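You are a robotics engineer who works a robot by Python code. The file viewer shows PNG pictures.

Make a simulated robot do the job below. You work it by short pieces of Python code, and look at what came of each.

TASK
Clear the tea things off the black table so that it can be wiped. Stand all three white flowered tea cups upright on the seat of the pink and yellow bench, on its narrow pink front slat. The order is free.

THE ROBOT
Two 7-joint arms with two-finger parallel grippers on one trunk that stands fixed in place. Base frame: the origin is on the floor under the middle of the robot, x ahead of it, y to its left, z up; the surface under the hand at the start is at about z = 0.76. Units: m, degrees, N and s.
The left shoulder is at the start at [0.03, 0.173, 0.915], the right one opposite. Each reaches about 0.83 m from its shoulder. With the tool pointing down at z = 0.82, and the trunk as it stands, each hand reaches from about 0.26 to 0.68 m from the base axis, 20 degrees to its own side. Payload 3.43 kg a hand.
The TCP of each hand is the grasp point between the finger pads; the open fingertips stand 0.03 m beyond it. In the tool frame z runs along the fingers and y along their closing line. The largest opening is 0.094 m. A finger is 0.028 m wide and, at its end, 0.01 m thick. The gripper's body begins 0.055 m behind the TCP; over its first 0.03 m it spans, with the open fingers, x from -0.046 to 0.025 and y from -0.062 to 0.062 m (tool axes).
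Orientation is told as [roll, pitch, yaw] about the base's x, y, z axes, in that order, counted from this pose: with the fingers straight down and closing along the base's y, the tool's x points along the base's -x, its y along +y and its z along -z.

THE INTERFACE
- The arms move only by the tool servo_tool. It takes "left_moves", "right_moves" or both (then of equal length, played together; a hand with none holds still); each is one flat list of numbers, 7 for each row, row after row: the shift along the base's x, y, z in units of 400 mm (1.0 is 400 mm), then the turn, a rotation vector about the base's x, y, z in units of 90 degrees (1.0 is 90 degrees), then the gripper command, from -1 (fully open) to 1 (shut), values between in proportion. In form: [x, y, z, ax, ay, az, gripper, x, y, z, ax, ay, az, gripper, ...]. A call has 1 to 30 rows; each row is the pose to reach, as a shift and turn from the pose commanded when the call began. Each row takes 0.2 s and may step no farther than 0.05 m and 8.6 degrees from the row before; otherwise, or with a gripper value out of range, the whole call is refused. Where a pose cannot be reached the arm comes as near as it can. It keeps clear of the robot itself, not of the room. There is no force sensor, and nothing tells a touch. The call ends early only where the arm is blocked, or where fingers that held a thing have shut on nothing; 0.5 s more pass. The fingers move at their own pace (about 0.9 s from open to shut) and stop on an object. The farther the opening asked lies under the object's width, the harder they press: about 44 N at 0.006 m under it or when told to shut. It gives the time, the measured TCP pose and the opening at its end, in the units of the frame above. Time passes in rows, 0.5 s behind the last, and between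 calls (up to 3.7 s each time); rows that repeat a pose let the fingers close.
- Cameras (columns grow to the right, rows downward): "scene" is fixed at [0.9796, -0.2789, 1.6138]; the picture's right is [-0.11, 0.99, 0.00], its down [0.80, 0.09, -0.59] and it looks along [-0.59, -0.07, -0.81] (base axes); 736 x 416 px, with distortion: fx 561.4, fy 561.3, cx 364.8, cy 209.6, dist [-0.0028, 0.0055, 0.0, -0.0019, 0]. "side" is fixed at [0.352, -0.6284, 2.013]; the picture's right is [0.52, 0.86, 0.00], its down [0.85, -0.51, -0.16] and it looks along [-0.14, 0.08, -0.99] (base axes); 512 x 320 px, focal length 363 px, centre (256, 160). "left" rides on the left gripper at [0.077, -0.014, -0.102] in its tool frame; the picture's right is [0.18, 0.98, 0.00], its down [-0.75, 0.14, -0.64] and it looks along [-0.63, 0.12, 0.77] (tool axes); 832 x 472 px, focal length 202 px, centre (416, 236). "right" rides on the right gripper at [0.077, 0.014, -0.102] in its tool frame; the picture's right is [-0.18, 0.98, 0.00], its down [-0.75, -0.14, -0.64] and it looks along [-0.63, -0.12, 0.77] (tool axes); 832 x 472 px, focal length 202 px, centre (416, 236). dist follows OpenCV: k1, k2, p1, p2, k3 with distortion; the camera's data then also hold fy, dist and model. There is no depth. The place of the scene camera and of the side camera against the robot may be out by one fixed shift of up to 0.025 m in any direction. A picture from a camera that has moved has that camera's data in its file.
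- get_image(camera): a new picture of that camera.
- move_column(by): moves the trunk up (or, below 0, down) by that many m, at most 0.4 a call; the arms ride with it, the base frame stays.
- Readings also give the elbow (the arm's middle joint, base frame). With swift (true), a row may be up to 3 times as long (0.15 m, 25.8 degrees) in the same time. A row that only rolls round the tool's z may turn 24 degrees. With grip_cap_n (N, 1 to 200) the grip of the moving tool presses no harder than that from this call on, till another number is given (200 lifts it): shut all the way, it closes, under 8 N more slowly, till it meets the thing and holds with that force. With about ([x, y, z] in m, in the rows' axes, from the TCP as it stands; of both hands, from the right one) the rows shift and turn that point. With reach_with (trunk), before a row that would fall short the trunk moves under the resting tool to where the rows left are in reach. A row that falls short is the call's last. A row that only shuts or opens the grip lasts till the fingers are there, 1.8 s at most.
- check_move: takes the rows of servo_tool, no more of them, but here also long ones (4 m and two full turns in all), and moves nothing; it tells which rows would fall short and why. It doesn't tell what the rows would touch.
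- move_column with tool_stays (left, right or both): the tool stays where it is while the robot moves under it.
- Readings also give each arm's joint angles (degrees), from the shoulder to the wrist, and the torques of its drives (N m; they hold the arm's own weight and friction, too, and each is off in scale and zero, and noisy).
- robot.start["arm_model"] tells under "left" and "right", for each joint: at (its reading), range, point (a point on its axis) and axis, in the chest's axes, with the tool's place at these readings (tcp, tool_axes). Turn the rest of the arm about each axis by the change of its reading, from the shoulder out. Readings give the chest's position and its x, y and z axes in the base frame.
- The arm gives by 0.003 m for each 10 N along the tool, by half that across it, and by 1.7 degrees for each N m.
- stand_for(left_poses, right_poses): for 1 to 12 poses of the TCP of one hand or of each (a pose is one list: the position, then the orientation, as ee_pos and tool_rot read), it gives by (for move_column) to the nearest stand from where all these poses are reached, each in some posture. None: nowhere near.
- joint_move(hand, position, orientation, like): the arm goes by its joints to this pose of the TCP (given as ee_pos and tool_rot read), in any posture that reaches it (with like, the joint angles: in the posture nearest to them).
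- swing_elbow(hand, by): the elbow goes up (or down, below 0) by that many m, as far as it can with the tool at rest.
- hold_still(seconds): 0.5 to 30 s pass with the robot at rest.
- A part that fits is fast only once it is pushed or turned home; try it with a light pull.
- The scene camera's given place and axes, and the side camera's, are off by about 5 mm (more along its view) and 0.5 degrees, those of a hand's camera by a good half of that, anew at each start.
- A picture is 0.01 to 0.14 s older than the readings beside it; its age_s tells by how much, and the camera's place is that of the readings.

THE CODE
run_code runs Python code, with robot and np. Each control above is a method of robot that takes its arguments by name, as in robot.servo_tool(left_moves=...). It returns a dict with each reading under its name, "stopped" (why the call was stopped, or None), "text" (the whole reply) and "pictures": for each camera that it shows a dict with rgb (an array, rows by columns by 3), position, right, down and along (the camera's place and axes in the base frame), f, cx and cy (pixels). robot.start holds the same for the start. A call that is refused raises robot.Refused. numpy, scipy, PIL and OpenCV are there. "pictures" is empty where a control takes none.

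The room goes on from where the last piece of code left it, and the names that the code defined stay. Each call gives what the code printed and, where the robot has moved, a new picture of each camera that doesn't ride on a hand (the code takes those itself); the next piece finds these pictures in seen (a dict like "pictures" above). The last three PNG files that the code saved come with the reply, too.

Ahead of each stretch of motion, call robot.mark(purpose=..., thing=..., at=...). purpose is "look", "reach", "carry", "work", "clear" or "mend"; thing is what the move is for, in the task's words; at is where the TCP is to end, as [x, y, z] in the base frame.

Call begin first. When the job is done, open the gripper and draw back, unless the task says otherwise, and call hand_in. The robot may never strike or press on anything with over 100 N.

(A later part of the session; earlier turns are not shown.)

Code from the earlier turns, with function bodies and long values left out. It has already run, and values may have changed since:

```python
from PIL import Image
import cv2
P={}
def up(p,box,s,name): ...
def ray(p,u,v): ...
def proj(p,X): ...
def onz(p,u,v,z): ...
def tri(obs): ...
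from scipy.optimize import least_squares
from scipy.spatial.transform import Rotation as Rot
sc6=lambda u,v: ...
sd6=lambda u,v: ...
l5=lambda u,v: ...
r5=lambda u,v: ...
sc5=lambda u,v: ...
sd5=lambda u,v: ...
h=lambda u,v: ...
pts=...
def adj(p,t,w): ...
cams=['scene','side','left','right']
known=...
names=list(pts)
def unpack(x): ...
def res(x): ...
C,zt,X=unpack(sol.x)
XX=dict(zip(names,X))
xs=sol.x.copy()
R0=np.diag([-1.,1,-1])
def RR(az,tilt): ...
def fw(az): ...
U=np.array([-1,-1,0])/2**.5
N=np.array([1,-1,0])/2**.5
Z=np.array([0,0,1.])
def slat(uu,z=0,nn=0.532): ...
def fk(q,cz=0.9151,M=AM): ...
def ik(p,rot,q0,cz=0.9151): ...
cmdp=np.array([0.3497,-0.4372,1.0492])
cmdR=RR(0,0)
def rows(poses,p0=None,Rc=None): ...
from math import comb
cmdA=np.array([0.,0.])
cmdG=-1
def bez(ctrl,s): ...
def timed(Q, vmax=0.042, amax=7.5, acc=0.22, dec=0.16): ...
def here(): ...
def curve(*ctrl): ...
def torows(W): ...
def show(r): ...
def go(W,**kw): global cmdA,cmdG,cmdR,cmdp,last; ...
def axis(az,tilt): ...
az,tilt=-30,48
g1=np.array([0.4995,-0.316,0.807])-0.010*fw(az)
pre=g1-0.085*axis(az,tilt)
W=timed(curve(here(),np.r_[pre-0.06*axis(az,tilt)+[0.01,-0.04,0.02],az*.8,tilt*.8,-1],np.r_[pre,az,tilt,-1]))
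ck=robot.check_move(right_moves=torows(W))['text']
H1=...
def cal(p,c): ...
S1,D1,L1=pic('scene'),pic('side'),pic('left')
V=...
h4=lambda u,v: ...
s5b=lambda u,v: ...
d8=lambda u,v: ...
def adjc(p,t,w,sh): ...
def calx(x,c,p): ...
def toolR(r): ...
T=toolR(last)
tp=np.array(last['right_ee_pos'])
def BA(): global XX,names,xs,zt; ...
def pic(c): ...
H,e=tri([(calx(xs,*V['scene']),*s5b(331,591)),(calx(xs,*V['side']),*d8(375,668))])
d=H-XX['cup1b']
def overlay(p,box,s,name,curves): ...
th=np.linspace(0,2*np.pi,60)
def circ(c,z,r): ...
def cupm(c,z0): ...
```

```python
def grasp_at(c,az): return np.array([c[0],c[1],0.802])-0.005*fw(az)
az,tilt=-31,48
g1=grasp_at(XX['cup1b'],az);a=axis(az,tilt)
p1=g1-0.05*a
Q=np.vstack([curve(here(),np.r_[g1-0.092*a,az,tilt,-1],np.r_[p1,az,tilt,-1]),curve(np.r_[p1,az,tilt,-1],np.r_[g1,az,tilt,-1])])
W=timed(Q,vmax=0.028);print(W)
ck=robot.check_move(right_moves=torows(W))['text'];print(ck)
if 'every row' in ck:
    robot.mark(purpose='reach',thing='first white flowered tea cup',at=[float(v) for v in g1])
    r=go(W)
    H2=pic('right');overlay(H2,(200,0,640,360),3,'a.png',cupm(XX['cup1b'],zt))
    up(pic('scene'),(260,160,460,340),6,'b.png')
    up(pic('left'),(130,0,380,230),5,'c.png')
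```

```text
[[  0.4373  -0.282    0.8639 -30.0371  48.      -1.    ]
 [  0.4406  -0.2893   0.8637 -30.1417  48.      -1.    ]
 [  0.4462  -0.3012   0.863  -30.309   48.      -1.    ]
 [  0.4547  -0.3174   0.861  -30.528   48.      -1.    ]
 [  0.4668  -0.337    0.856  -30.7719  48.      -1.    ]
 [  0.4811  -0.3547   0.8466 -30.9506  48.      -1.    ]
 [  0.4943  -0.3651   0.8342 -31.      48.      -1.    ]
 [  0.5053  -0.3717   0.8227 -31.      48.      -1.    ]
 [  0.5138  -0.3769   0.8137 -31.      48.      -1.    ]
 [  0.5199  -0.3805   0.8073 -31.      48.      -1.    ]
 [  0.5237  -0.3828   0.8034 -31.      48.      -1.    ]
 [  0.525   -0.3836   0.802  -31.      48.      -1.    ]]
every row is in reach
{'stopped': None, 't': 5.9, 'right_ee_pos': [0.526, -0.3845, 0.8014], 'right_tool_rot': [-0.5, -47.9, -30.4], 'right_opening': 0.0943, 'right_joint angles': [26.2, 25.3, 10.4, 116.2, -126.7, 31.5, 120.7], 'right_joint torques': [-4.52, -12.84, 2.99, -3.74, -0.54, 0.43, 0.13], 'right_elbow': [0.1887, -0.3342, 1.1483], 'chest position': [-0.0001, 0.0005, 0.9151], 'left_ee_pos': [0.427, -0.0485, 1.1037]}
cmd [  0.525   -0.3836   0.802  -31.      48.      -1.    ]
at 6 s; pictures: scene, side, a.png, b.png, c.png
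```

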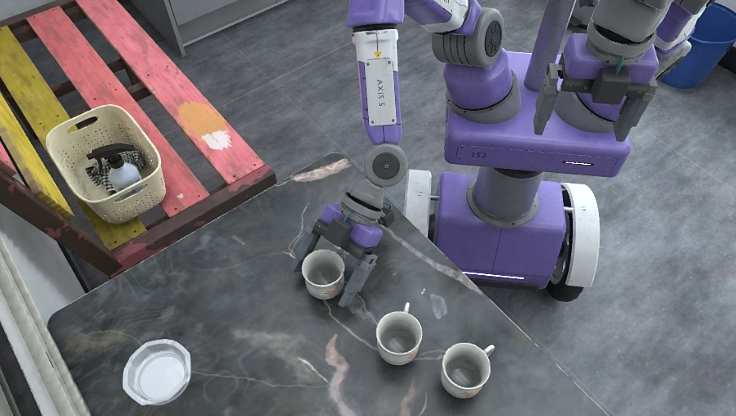

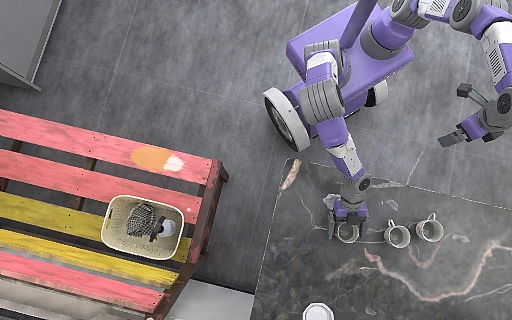

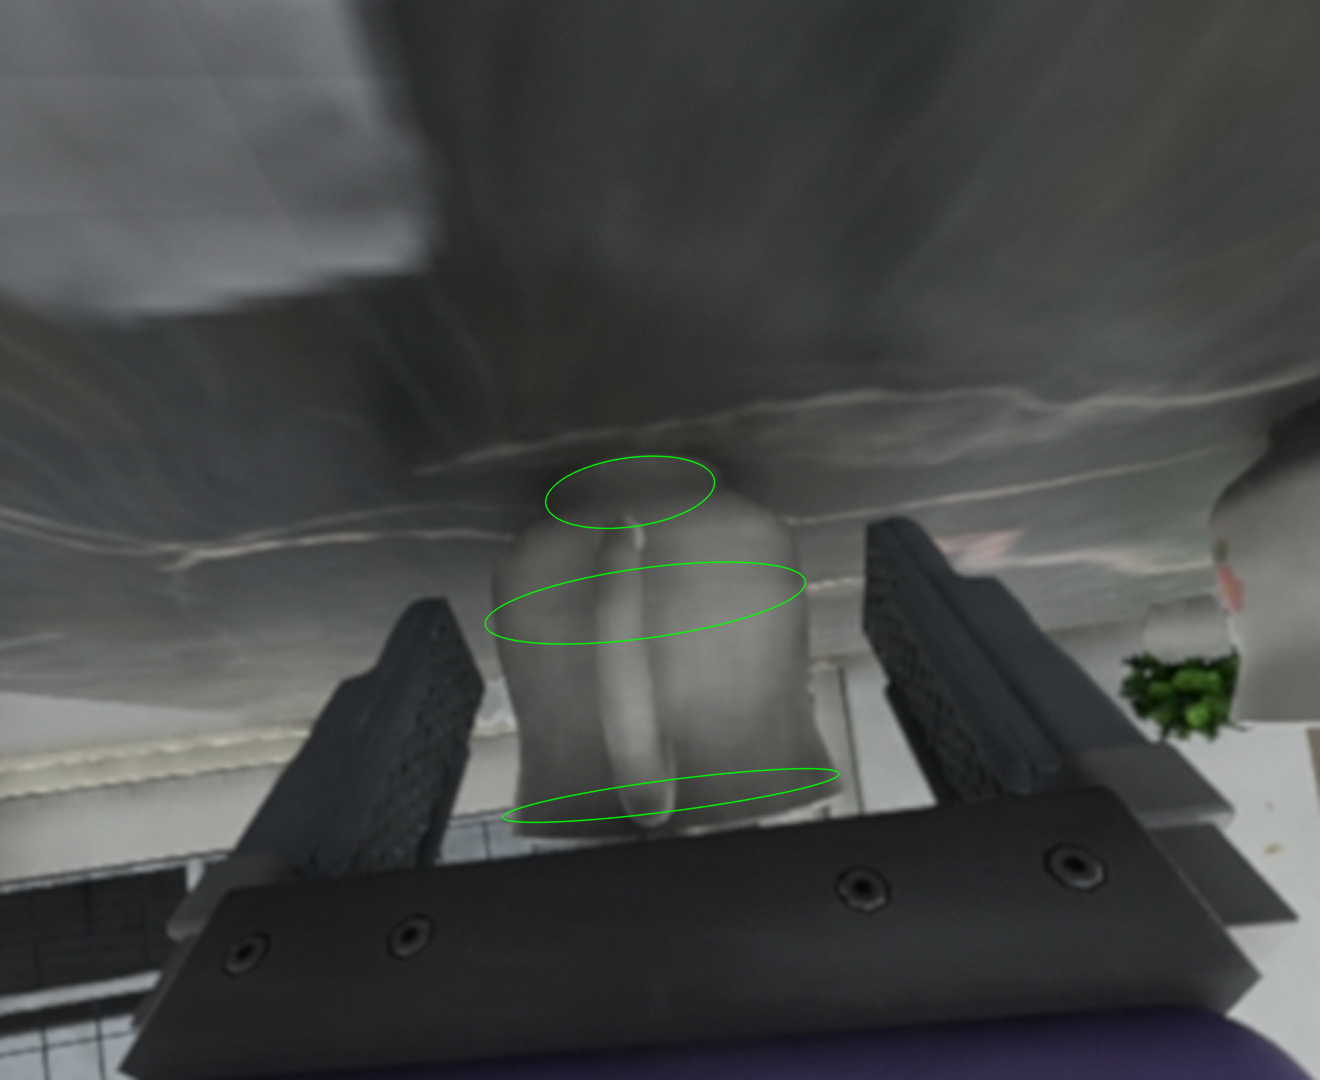

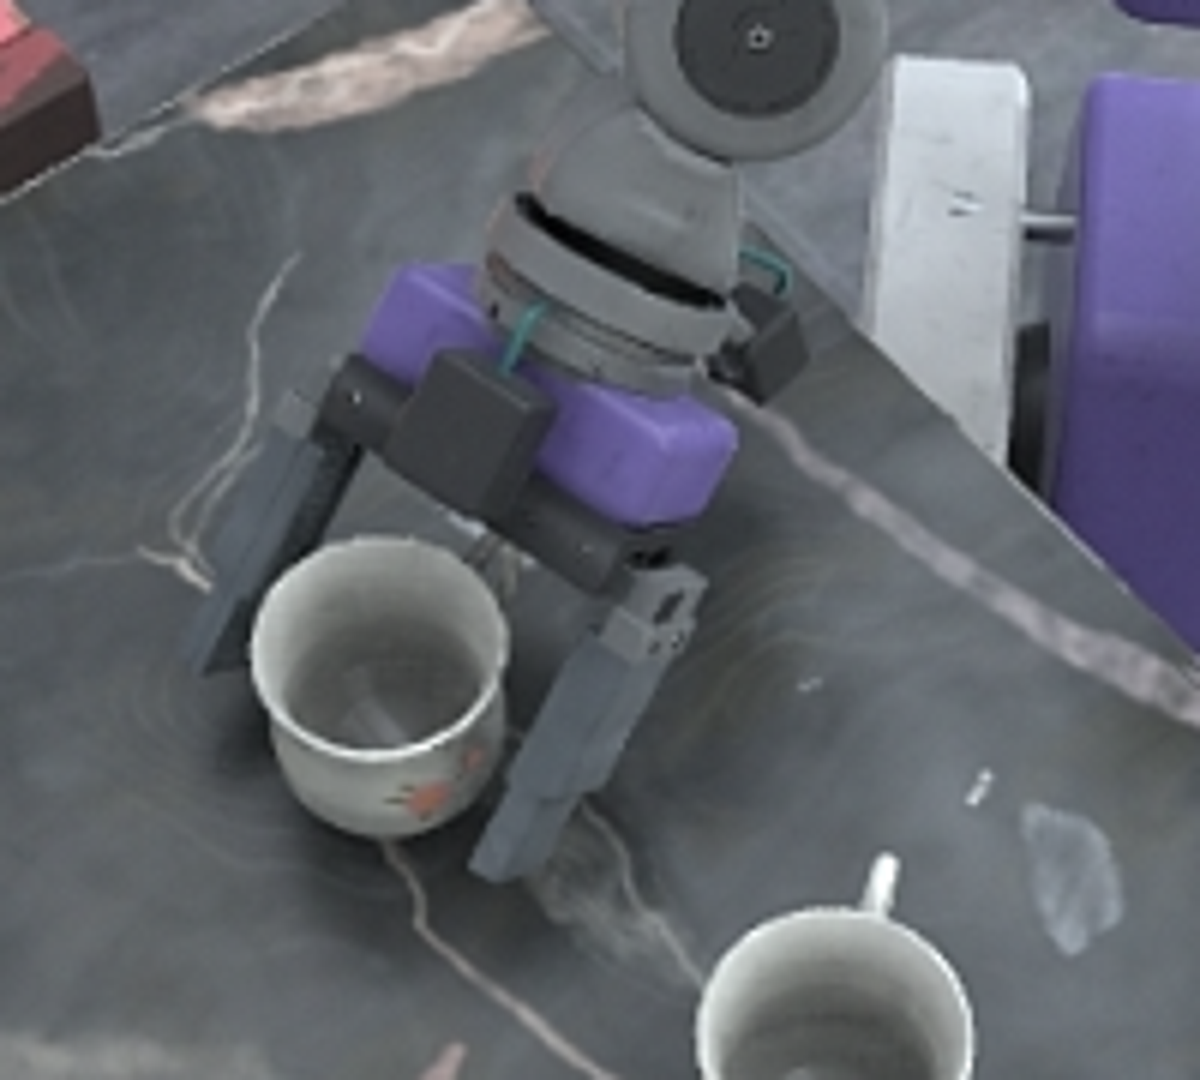

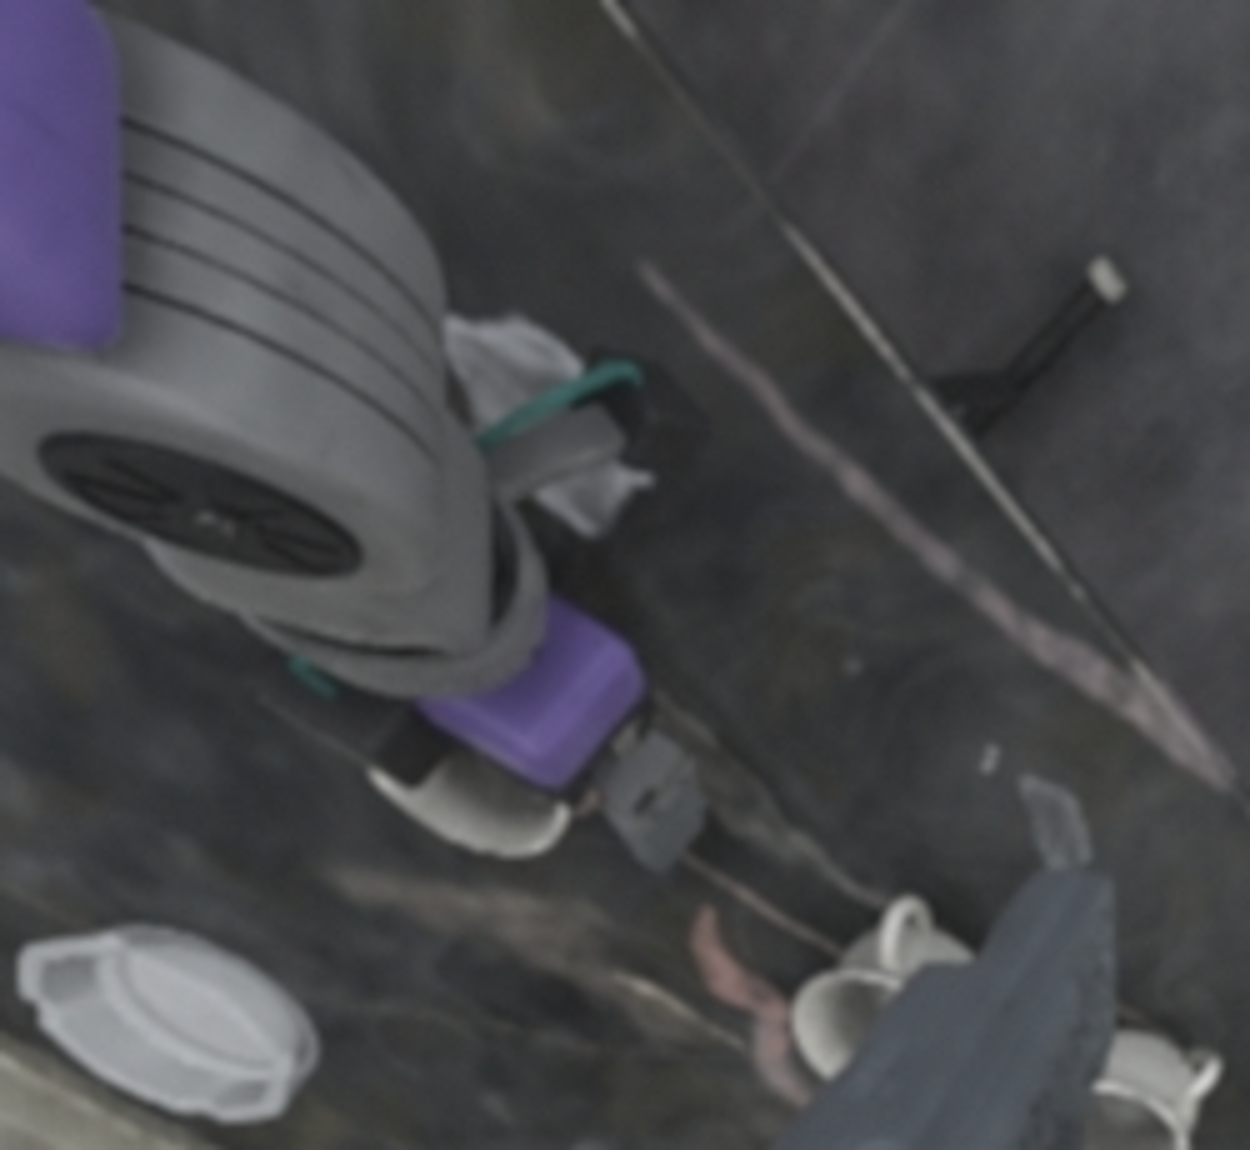

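```python
w=here();w[5]=1
r=go([w],grip_cap_n=20)
H3=pic('right');overlay(H3,(200,0,640,360),3,'a.png',cupm(XX['cup1b'],zt))
Sc,Sd=calx(xs,*V['scene']),calx(xs,*V['side'])
def edges(zb):
    fr=[onz(Sc,*sc5(*q),zb) for q in [(1326,820),(1040,497),(586,0)]]+[onz(Sd,*sd5(*q),zb) for q in [(1060,402),(500,263),(0,143)]]
    bk=[onz(Sc,*sc5(*q),zb) for q in [(1146,921),(760,455),(380,0)]]+[onz(Sd,*sd5(*q),zb) for q in [(1030,526),(488,394),(0,276)]]
    print(np.array([(q@U,q@N) for q in fr]).T);print(np.array([(q@U,q@N) for q in bk]).T)
edges(0.472)
def place_at(uu,az,zb=0.472,nn=0.534): return slat(uu,zb+0.041,nn)-0.005*fw(az)
def carry(pl,az,tilt,hover=0.06):
    h0=here();mid=np.r_[0.24,-0.69,0.86,(h0[3]+az)/2,tilt,1]
    d=np.array([-0.16,-0.10,-0.035,(az-h0[3])/4,0,0])
    e=np.r_[pl+hover*Z,az,tilt,1]
    return np.vstack([curve(h0,h0+[0,0,0.14,0,0,0],mid-d,mid),curve(mid,mid+d,e+[0,0,0.16,0,0,0],e)])
for uu in [0.69,0.70,0.71]:
  for azb in [-105,-112,-120]:
    pl=place_at(uu,azb);W=timed(carry(pl,azb,48),vmax=0.048,acc=0.3,dec=0.25)
    W2=np.vstack([W[1::2],np.r_[pl-0.005*Z,azb,48,1]])
    print(uu,azb,len(W),robot.check_move(right_moves=torows(W2))['text'])
print(W)
```

```text
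{'stopped': None, 't': 8.0, 'right_ee_pos': [0.5258, -0.3846, 0.8011], 'right_tool_rot': [0.1, -48.3, -30.9], 'right_opening': 0.0658, 'right_joint angles': [26.7, 25.3, 10.7, 116.5, -128.2, 31.8, 122.0], 'right_joint torques': [-4.74, -12.78, 2.86, -3.55, -0.43, 0.45, 0.08], 'right_elbow': [0.1834, -0.3333, 1.1485], 'chest position': [-0.0001, 0.0005, 0.9151], 'left_ee_pos': [0.4269, -0.0485, 1.1038]}
cmd [  0.525   -0.3836   0.802  -31.      48.       1.    ]
[[0.4335 0.7484 1.3805 0.4353 0.9374 1.3959]
 [0.4792 0.4765 0.4783 0.4814 0.4779 0.4782]]
[[0.4327 0.883  1.4679 0.4328 0.9125 1.3545]
 [0.5893 0.5887 0.5893 0.59   0.5901 0.591 ]]
0.69 -105 25 every row is in reach
0.69 -112 25 every row is in reach
0.69 -120 25 every row is in reach
0.7 -105 25 every row is in reach
0.7 -112 25 every row is in reach
0.7 -120 25 right hand would fall short: row 13 (row 13: the arm is stretched; short by 0.008 m and 0.0 degrees; no clear posture reaches the last pose from here; with reach_with the robot looks for a place from which the rows are in reach)
0.71 -105 25 every row is in reach
0.71 -112 25 right hand would fall short: row 13 (row 13: joint 7 at its end (1 is at the shoulder); short by 0.018 m and 0.0 degrees; no clear posture reaches the last pose from here; with reach_with the robot looks for a place from which the rows are in reach)
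0.71 -120 25 right hand would fall short: row 13 (row 13: the arm is stretched; short by 0.023 m and 0.0 degrees; no clear posture reaches the last pose from here; with reach_with the robot looks for a place from which the rows are in reach)
[[   0.5248   -0.3838    0.8098  -31.0242   48.        1.    ]
 [   0.5228   -0.3871    0.8311  -31.3857   48.        1.    ]
 [   0.5129   -0.4024    0.8613  -33.1045   48.        1.    ]
 [   0.4906   -0.4352    0.8848  -36.9224   48.        1.    ]
 [   0.4634   -0.4724    0.8946  -41.4746   48.        1.    ]
 [   0.4343   -0.5095    0.8967  -46.2437   48.        1.    ]
 [   0.4037   -0.5454    0.8944  -51.1287   48.        1.    ]
 [   0.3719   -0.5799    0.8893  -56.1113   48.        1.    ]
 [   0.3386   -0.6128    0.8825  -61.1945   48.        1.    ]
 [   0.3037   -0.6436    0.8746  -66.389    48.        1.    ]
 [   0.2669   -0.672     0.8661  -71.7068   48.        1.    ]
 [   0.2281   -0.6974    0.8573  -77.1426   48.        1.    ]
 [   0.1885   -0.7209    0.8471  -82.4833   48.        1.    ]
 [   0.1488   -0.7434    0.8348  -87.6628   48.        1.    ]
 [   0.1092   -0.7647    0.8203  -92.682    48.        1.    ]
 [   0.0701   -0.785     0.8033  -97.5309   48.        1.    ]
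 [   0.0318   -0.8042    0.7835 -102.1857   48.        1.    ]
 [  -0.0053   -0.8222    0.7604 -106.602    48.        1.    ]
 [  -0.0403   -0.8387    0.7334 -110.7014   48.        1.    ]
 [  -0.0719   -0.8532    0.7015 -114.3484   48.        1.    ]
 [  -0.098    -0.8649    0.664  -117.3183   48.        1.    ]
 [  -0.114    -0.8719    0.6266 -119.1153   48.        1.    ]
 [  -0.1203   -0.8746    0.5976 -119.819    48.        1.    ]
 [  -0.1218   -0.8753    0.5796 -119.9874   48.        1.    ]
 [  -0.122    -0.8753    0.573  -120.       48.        1.    ]]
at 8 s; pictures: scene, side, a.png
```

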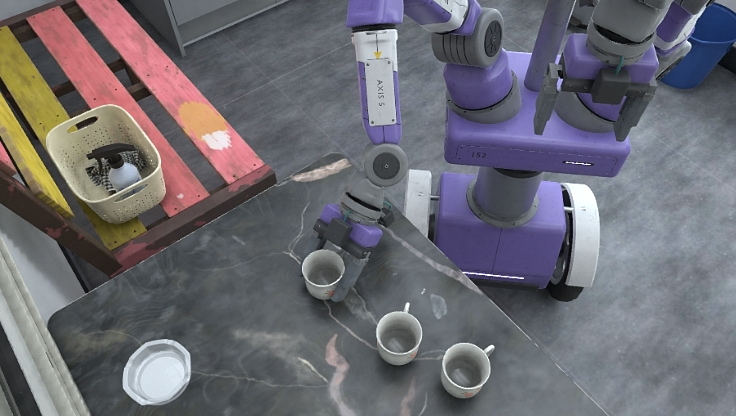

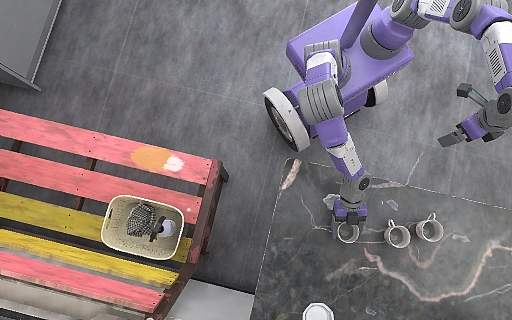

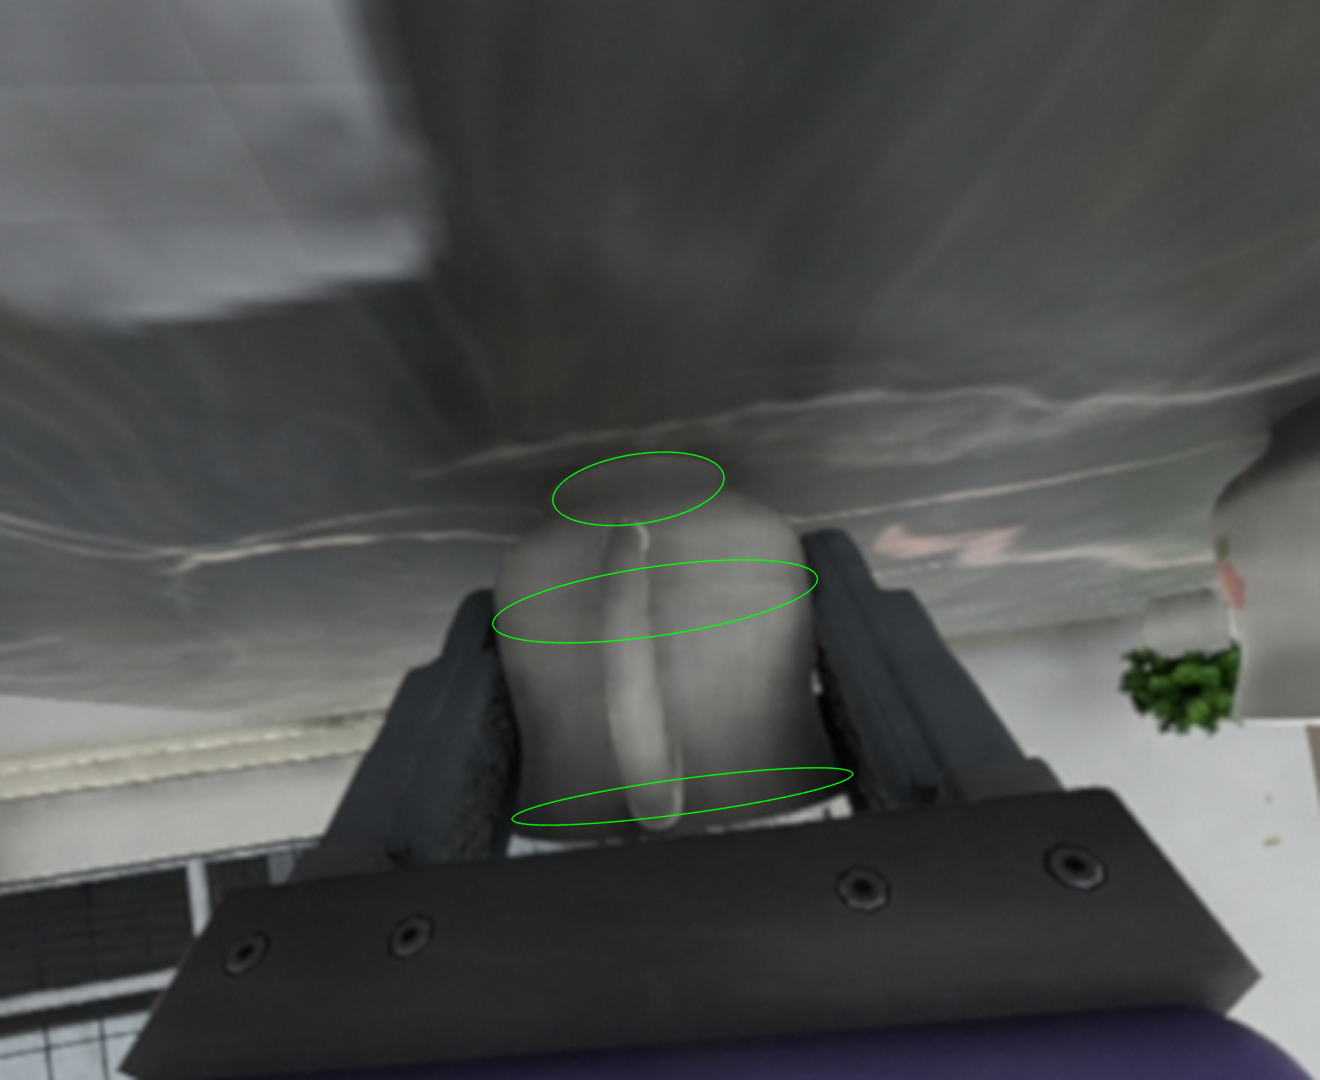

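```python
azb=-105
pl=place_at(0.698,azb);W=timed(carry(pl,azb,48,0.05),vmax=0.044,acc=0.28,dec=0.2)
ck=robot.check_move(right_moves=torows(np.vstack([W,np.r_[pl-0.006*Z,azb,48,1]])))['text'];print(len(W),ck)
if 'every row' in ck:
    robot.mark(purpose='carry',thing='first white flowered tea cup',at=[float(v) for v in pl])
    r=go(W)
    H4raw=robot.get_image(camera='right')['pictures']['right'];H4=calx(xs,'right',H4raw)
    def slatl(z): return [np.array([slat(u_,z,n_) for u_ in np.linspace(0.62,1.4,30)]) for n_ in(0.478,0.59)]
    up(H4,(0,0,832,472),2,'a.png')
    up(pic('scene'),(100,0,340,220),5,'b.png')
    up(pic('side'),(70,90,270,240),6,'c.png')
```

```text
28 every row is in reach
{'stopped': None, 't': 13.9, 'right_ee_pos': [-0.1138, -0.8676, 0.5624], 'right_tool_rot': [-0.1, -48.0, -104.9], 'right_opening': 0.0657, 'right_joint angles': [103.4, 68.7, 8.1, 47.8, -135.4, 5.9, 134.5], 'right_joint torques': [0.5, -20.69, 0.01, -5.23, -0.06, 0.69, 0.1], 'right_elbow': [-0.0396, -0.4919, 0.888], 'chest position': [0.0005, -0.0001, 0.9133], 'left_ee_pos': [0.4269, -0.0486, 1.1038]}
cmd [  -0.1147   -0.8663    0.563  -105.       48.        1.    ]
at 14 s; pictures: scene, side, a.png, b.png, c.png
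```

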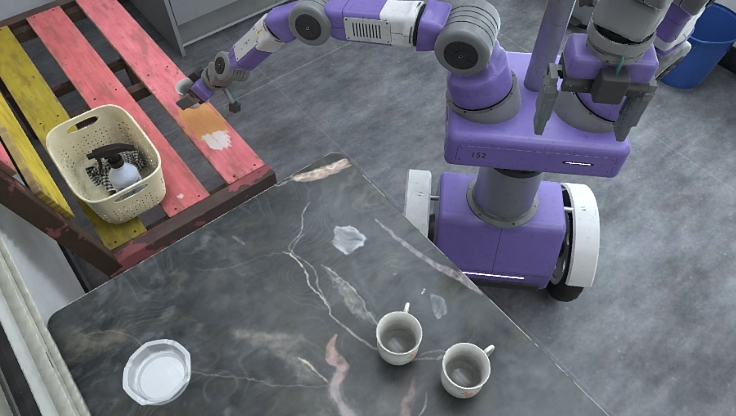

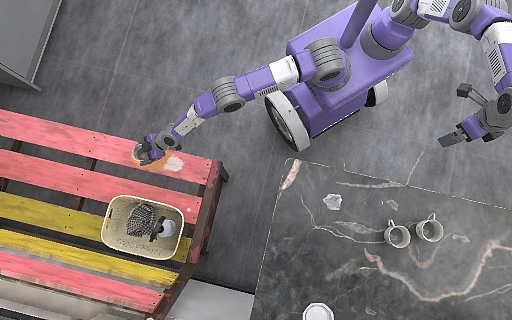

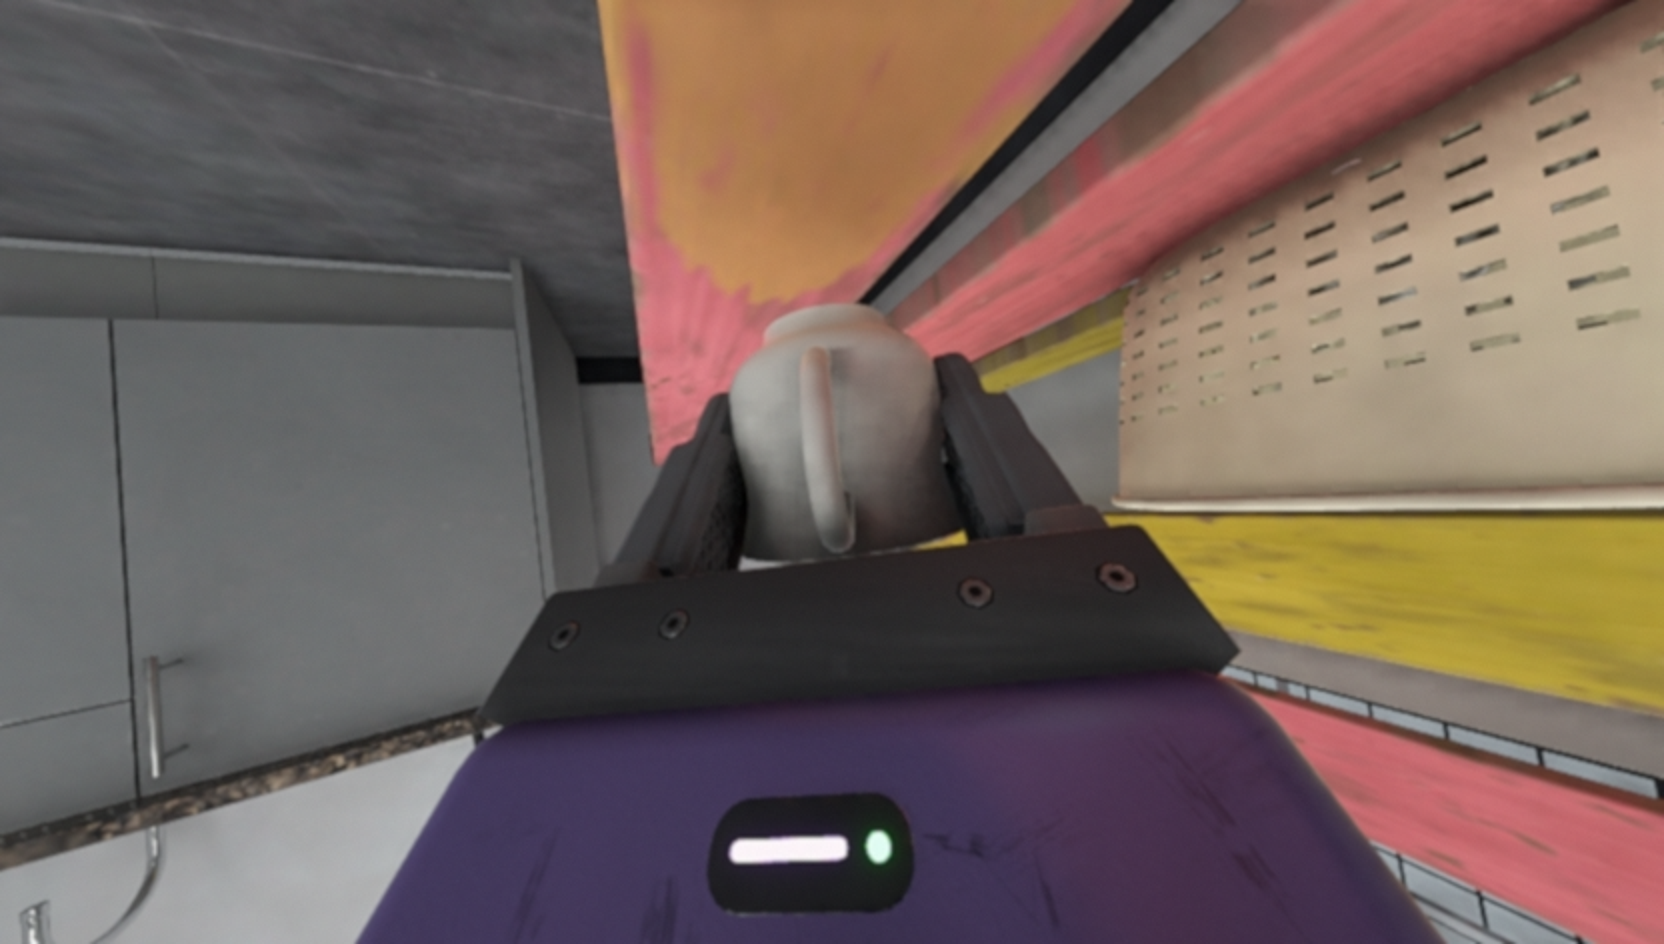

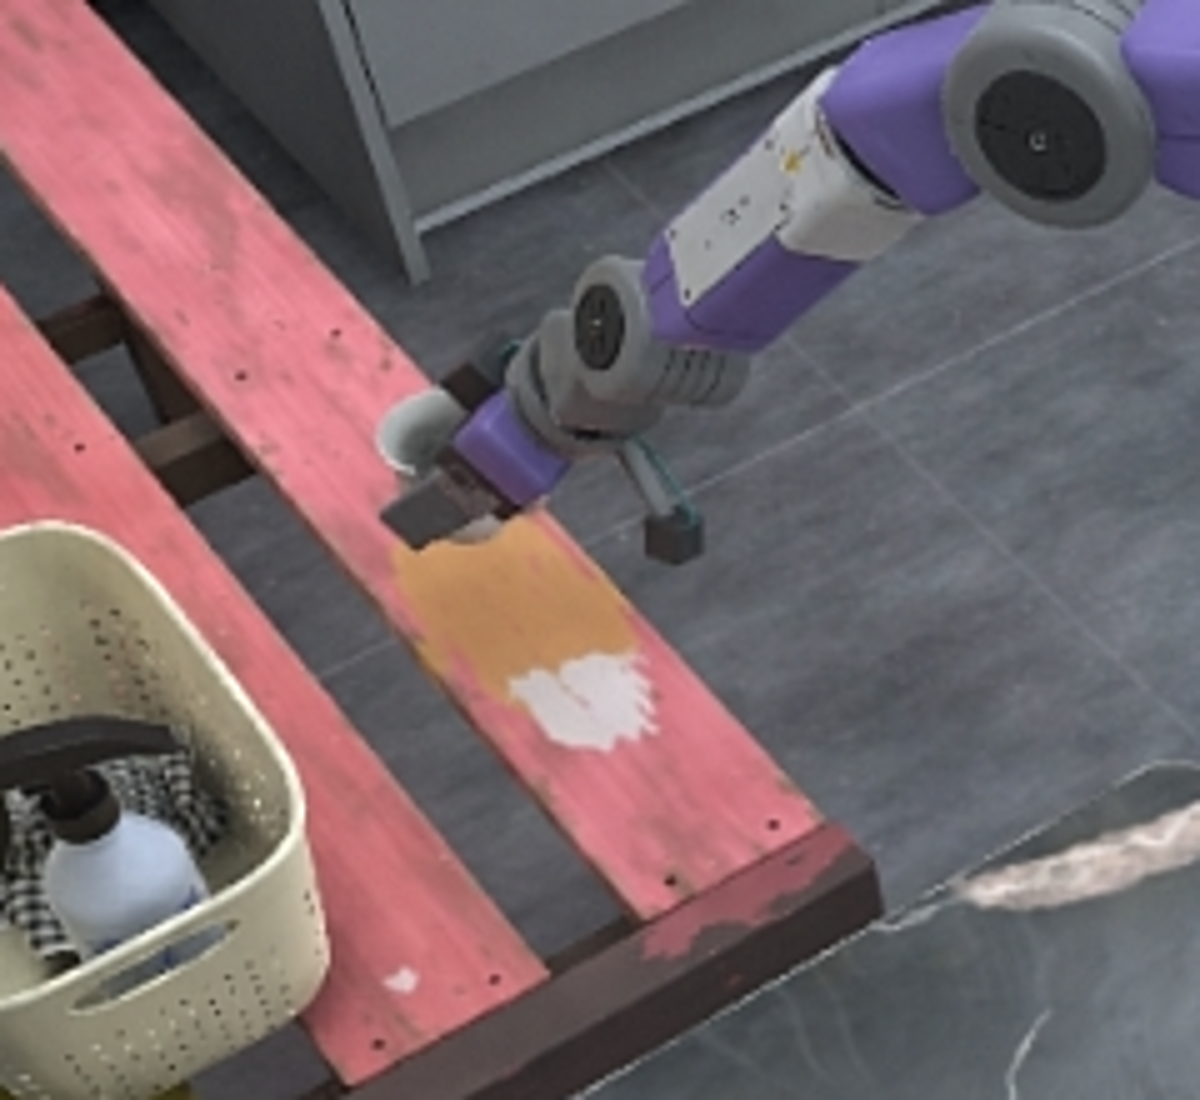

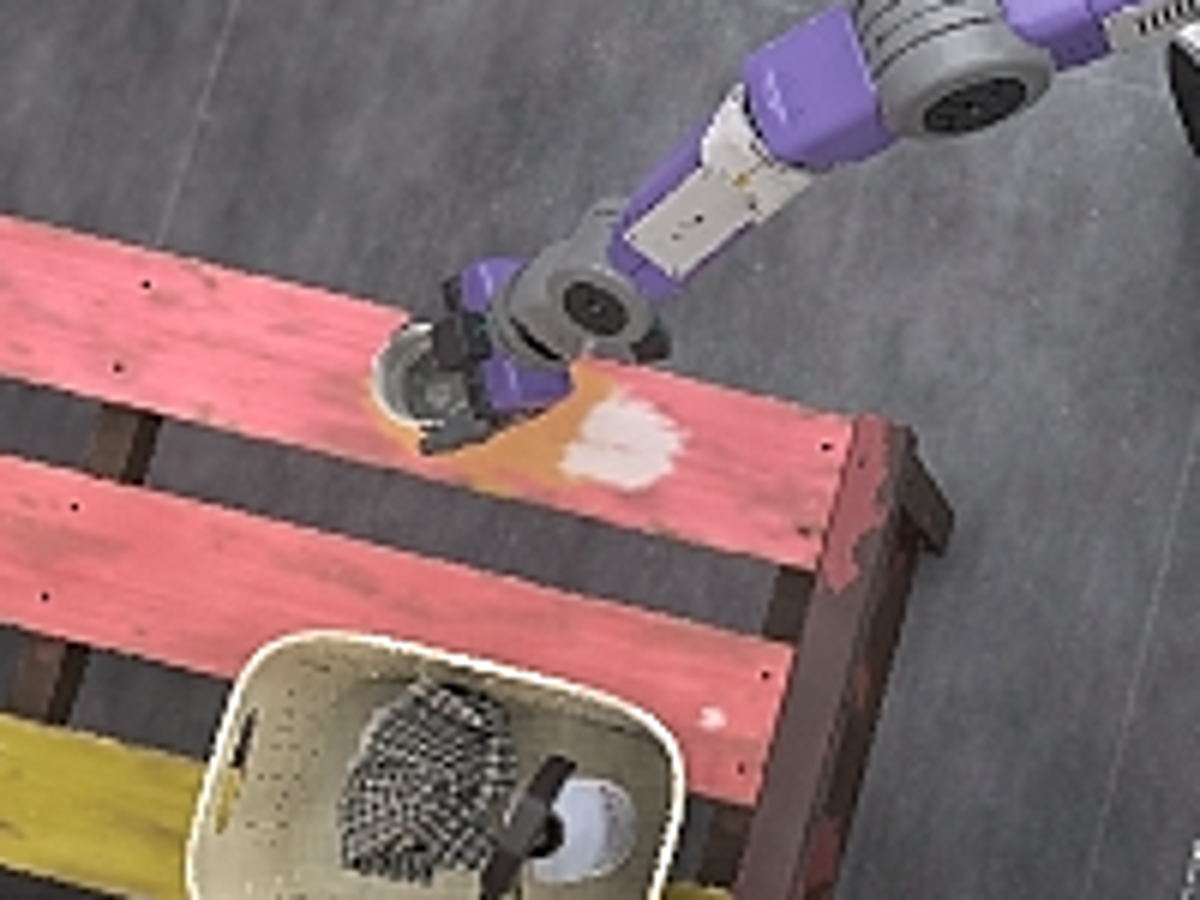

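```python
for zb in [0.466,0.470,0.474,0.478,0.482]:
    f=[onz(H4,*h(*q),zb) for q in [(598,0),(627,240),(643,380)]];b=[onz(H4,*h(*q),zb) for q in [(1133,0),(990,158),(858,302)]]
    print(zb,np.array([q@N for q in f]),np.array([q@N for q in b]),np.array([q@U for q in f+b]))
def ortho(p,z,u0=0.42,u1=0.95,n0=0.46,n1=0.61,res=0.0004):
    uu,nn=np.meshgrid(np.arange(u1,u0,-res),np.arange(n0,n1,res))
    X=uu.reshape(-1,1)*U+nn.reshape(-1,1)*N+z*Z
    q=(proj(p,X)-0.5).astype(np.float32);q[(X-p['position'])@p['along']<0.01]=-10
    q=q.reshape(*uu.shape,2)
    return cv2.remap(np.ascontiguousarray(p['rgb']),q[...,0],q[...,1],cv2.INTER_CUBIC)
im=np.vstack([ortho(Sd,0.472),ortho(H4,0.472),ortho(Sc,0.472)])
im[:,::125]=(0,255,0)
Image.fromarray(im).save('a.png')
```

```text
0.466 [0.4811 0.4812 0.4807] [0.5986 0.5993 0.5998] [0.6696 0.7492 0.9256 0.6333 0.6801 0.7835]
0.47 [0.4812 0.4812 0.4807] [0.5942 0.5949 0.5954] [0.6664 0.743  0.9129 0.6315 0.6765 0.776 ]
0.474 [0.4812 0.4812 0.4808] [0.5898 0.5905 0.591 ] [0.6633 0.7369 0.9002 0.6296 0.6729 0.7686]
0.478 [0.4812 0.4812 0.4808] [0.5855 0.5861 0.5866] [0.6601 0.7307 0.8875 0.6278 0.6694 0.7612]
0.482 [0.4812 0.4813 0.4808] [0.5811 0.5818 0.5822] [0.6569 0.7246 0.8748 0.6259 0.6658 0.7537]
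at 14 s; pictures: a.png
```

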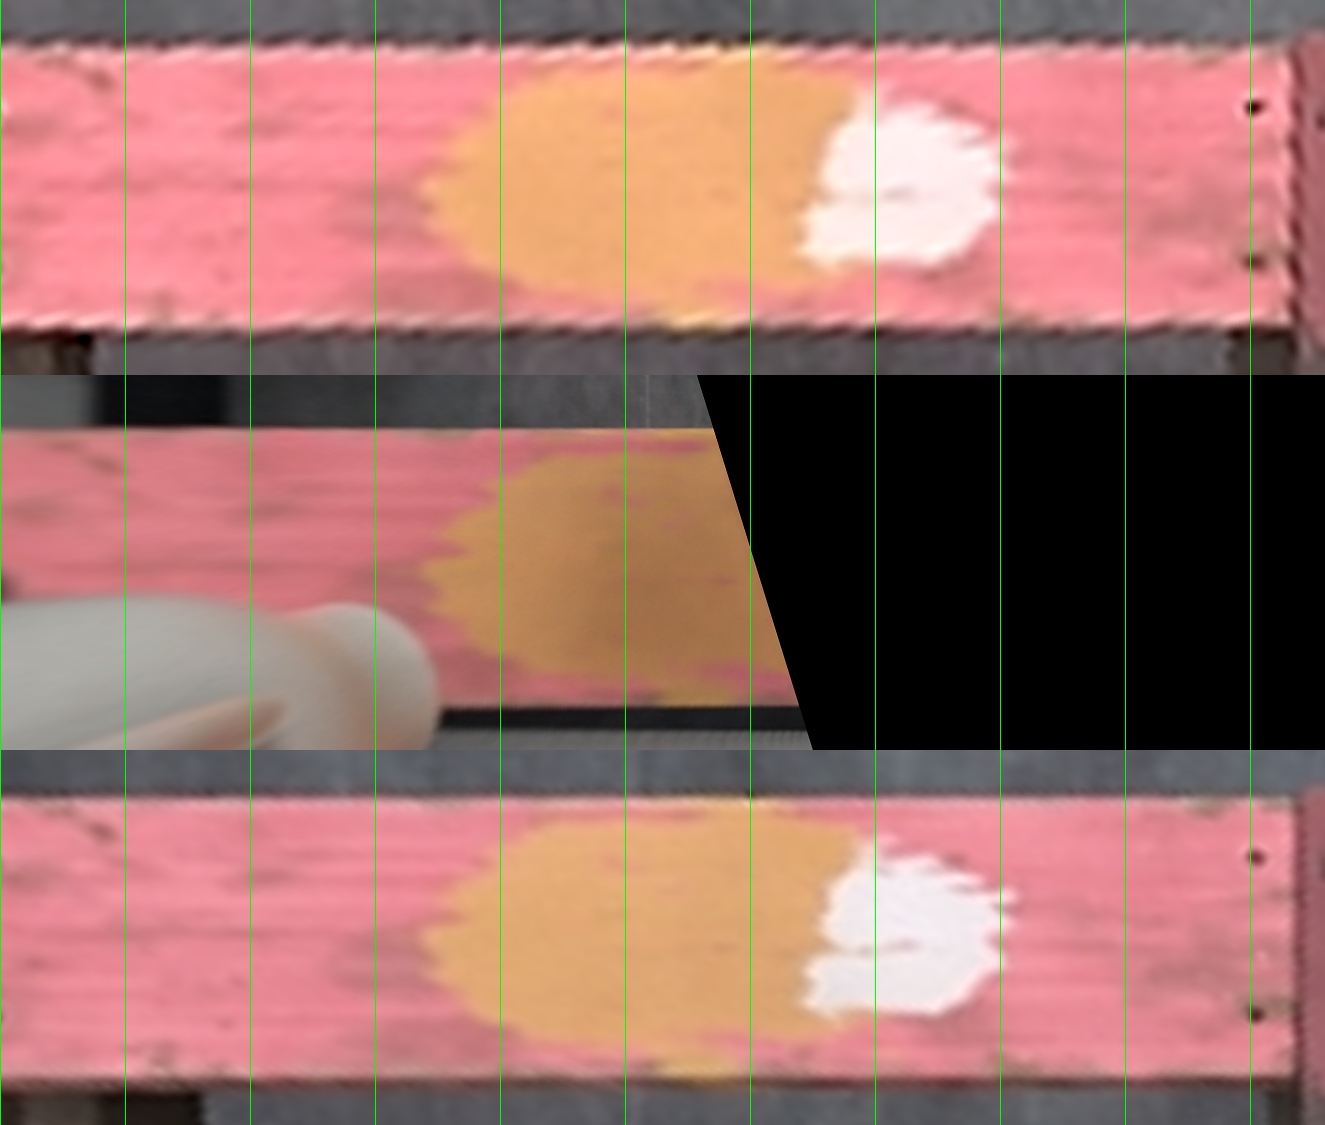

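```python
pl=place_at(0.698,azb,0.4707,0.535)
W=timed(curve(here(),np.r_[pl,azb,48,1]),vmax=0.02,acc=0.3,dec=0.12);print(W[:,2])
ck=robot.check_move(right_moves=torows(W))['text'];print(len(W),ck)
if 'every row' in ck:
    robot.mark(purpose='carry',thing='first white flowered tea cup',at=[float(v) for v in pl])
    r=go(W)
    H5=pic('right');up(H5,(200,0,640,360),3,'a.png')
    im=np.vstack([ortho(Sd,0.472),ortho(H4,0.472),ortho(H5,0.472)]);im[:,::125]=(0,255,0);Image.fromarray(im).save('b.png')
```

```text
[0.5601 0.5517 0.5397 0.5297 0.5219 0.5163 0.5129 0.5117]
8 every row is in reach
{'stopped': None, 't': 15.7, 'right_ee_pos': [-0.1135, -0.8672, 0.5122], 'right_tool_rot': [0.0, -48.1, -104.9], 'right_opening': 0.0657, 'right_joint angles': [97.3, 81.2, -10.0, 30.9, -122.4, -1.2, 138.1], 'right_joint torques': [1.08, -20.47, -1.0, -5.13, -0.11, 0.8, 0.08], 'right_elbow': [-0.0154, -0.4777, 0.8186], 'chest position': [0.0005, -0.0001, 0.9133], 'left_ee_pos': [0.427, -0.0487, 1.1037]}
cmd [  -0.114    -0.867     0.5117 -105.       48.        1.    ]
at 16 s; pictures: scene, side, a.png, b.png
```

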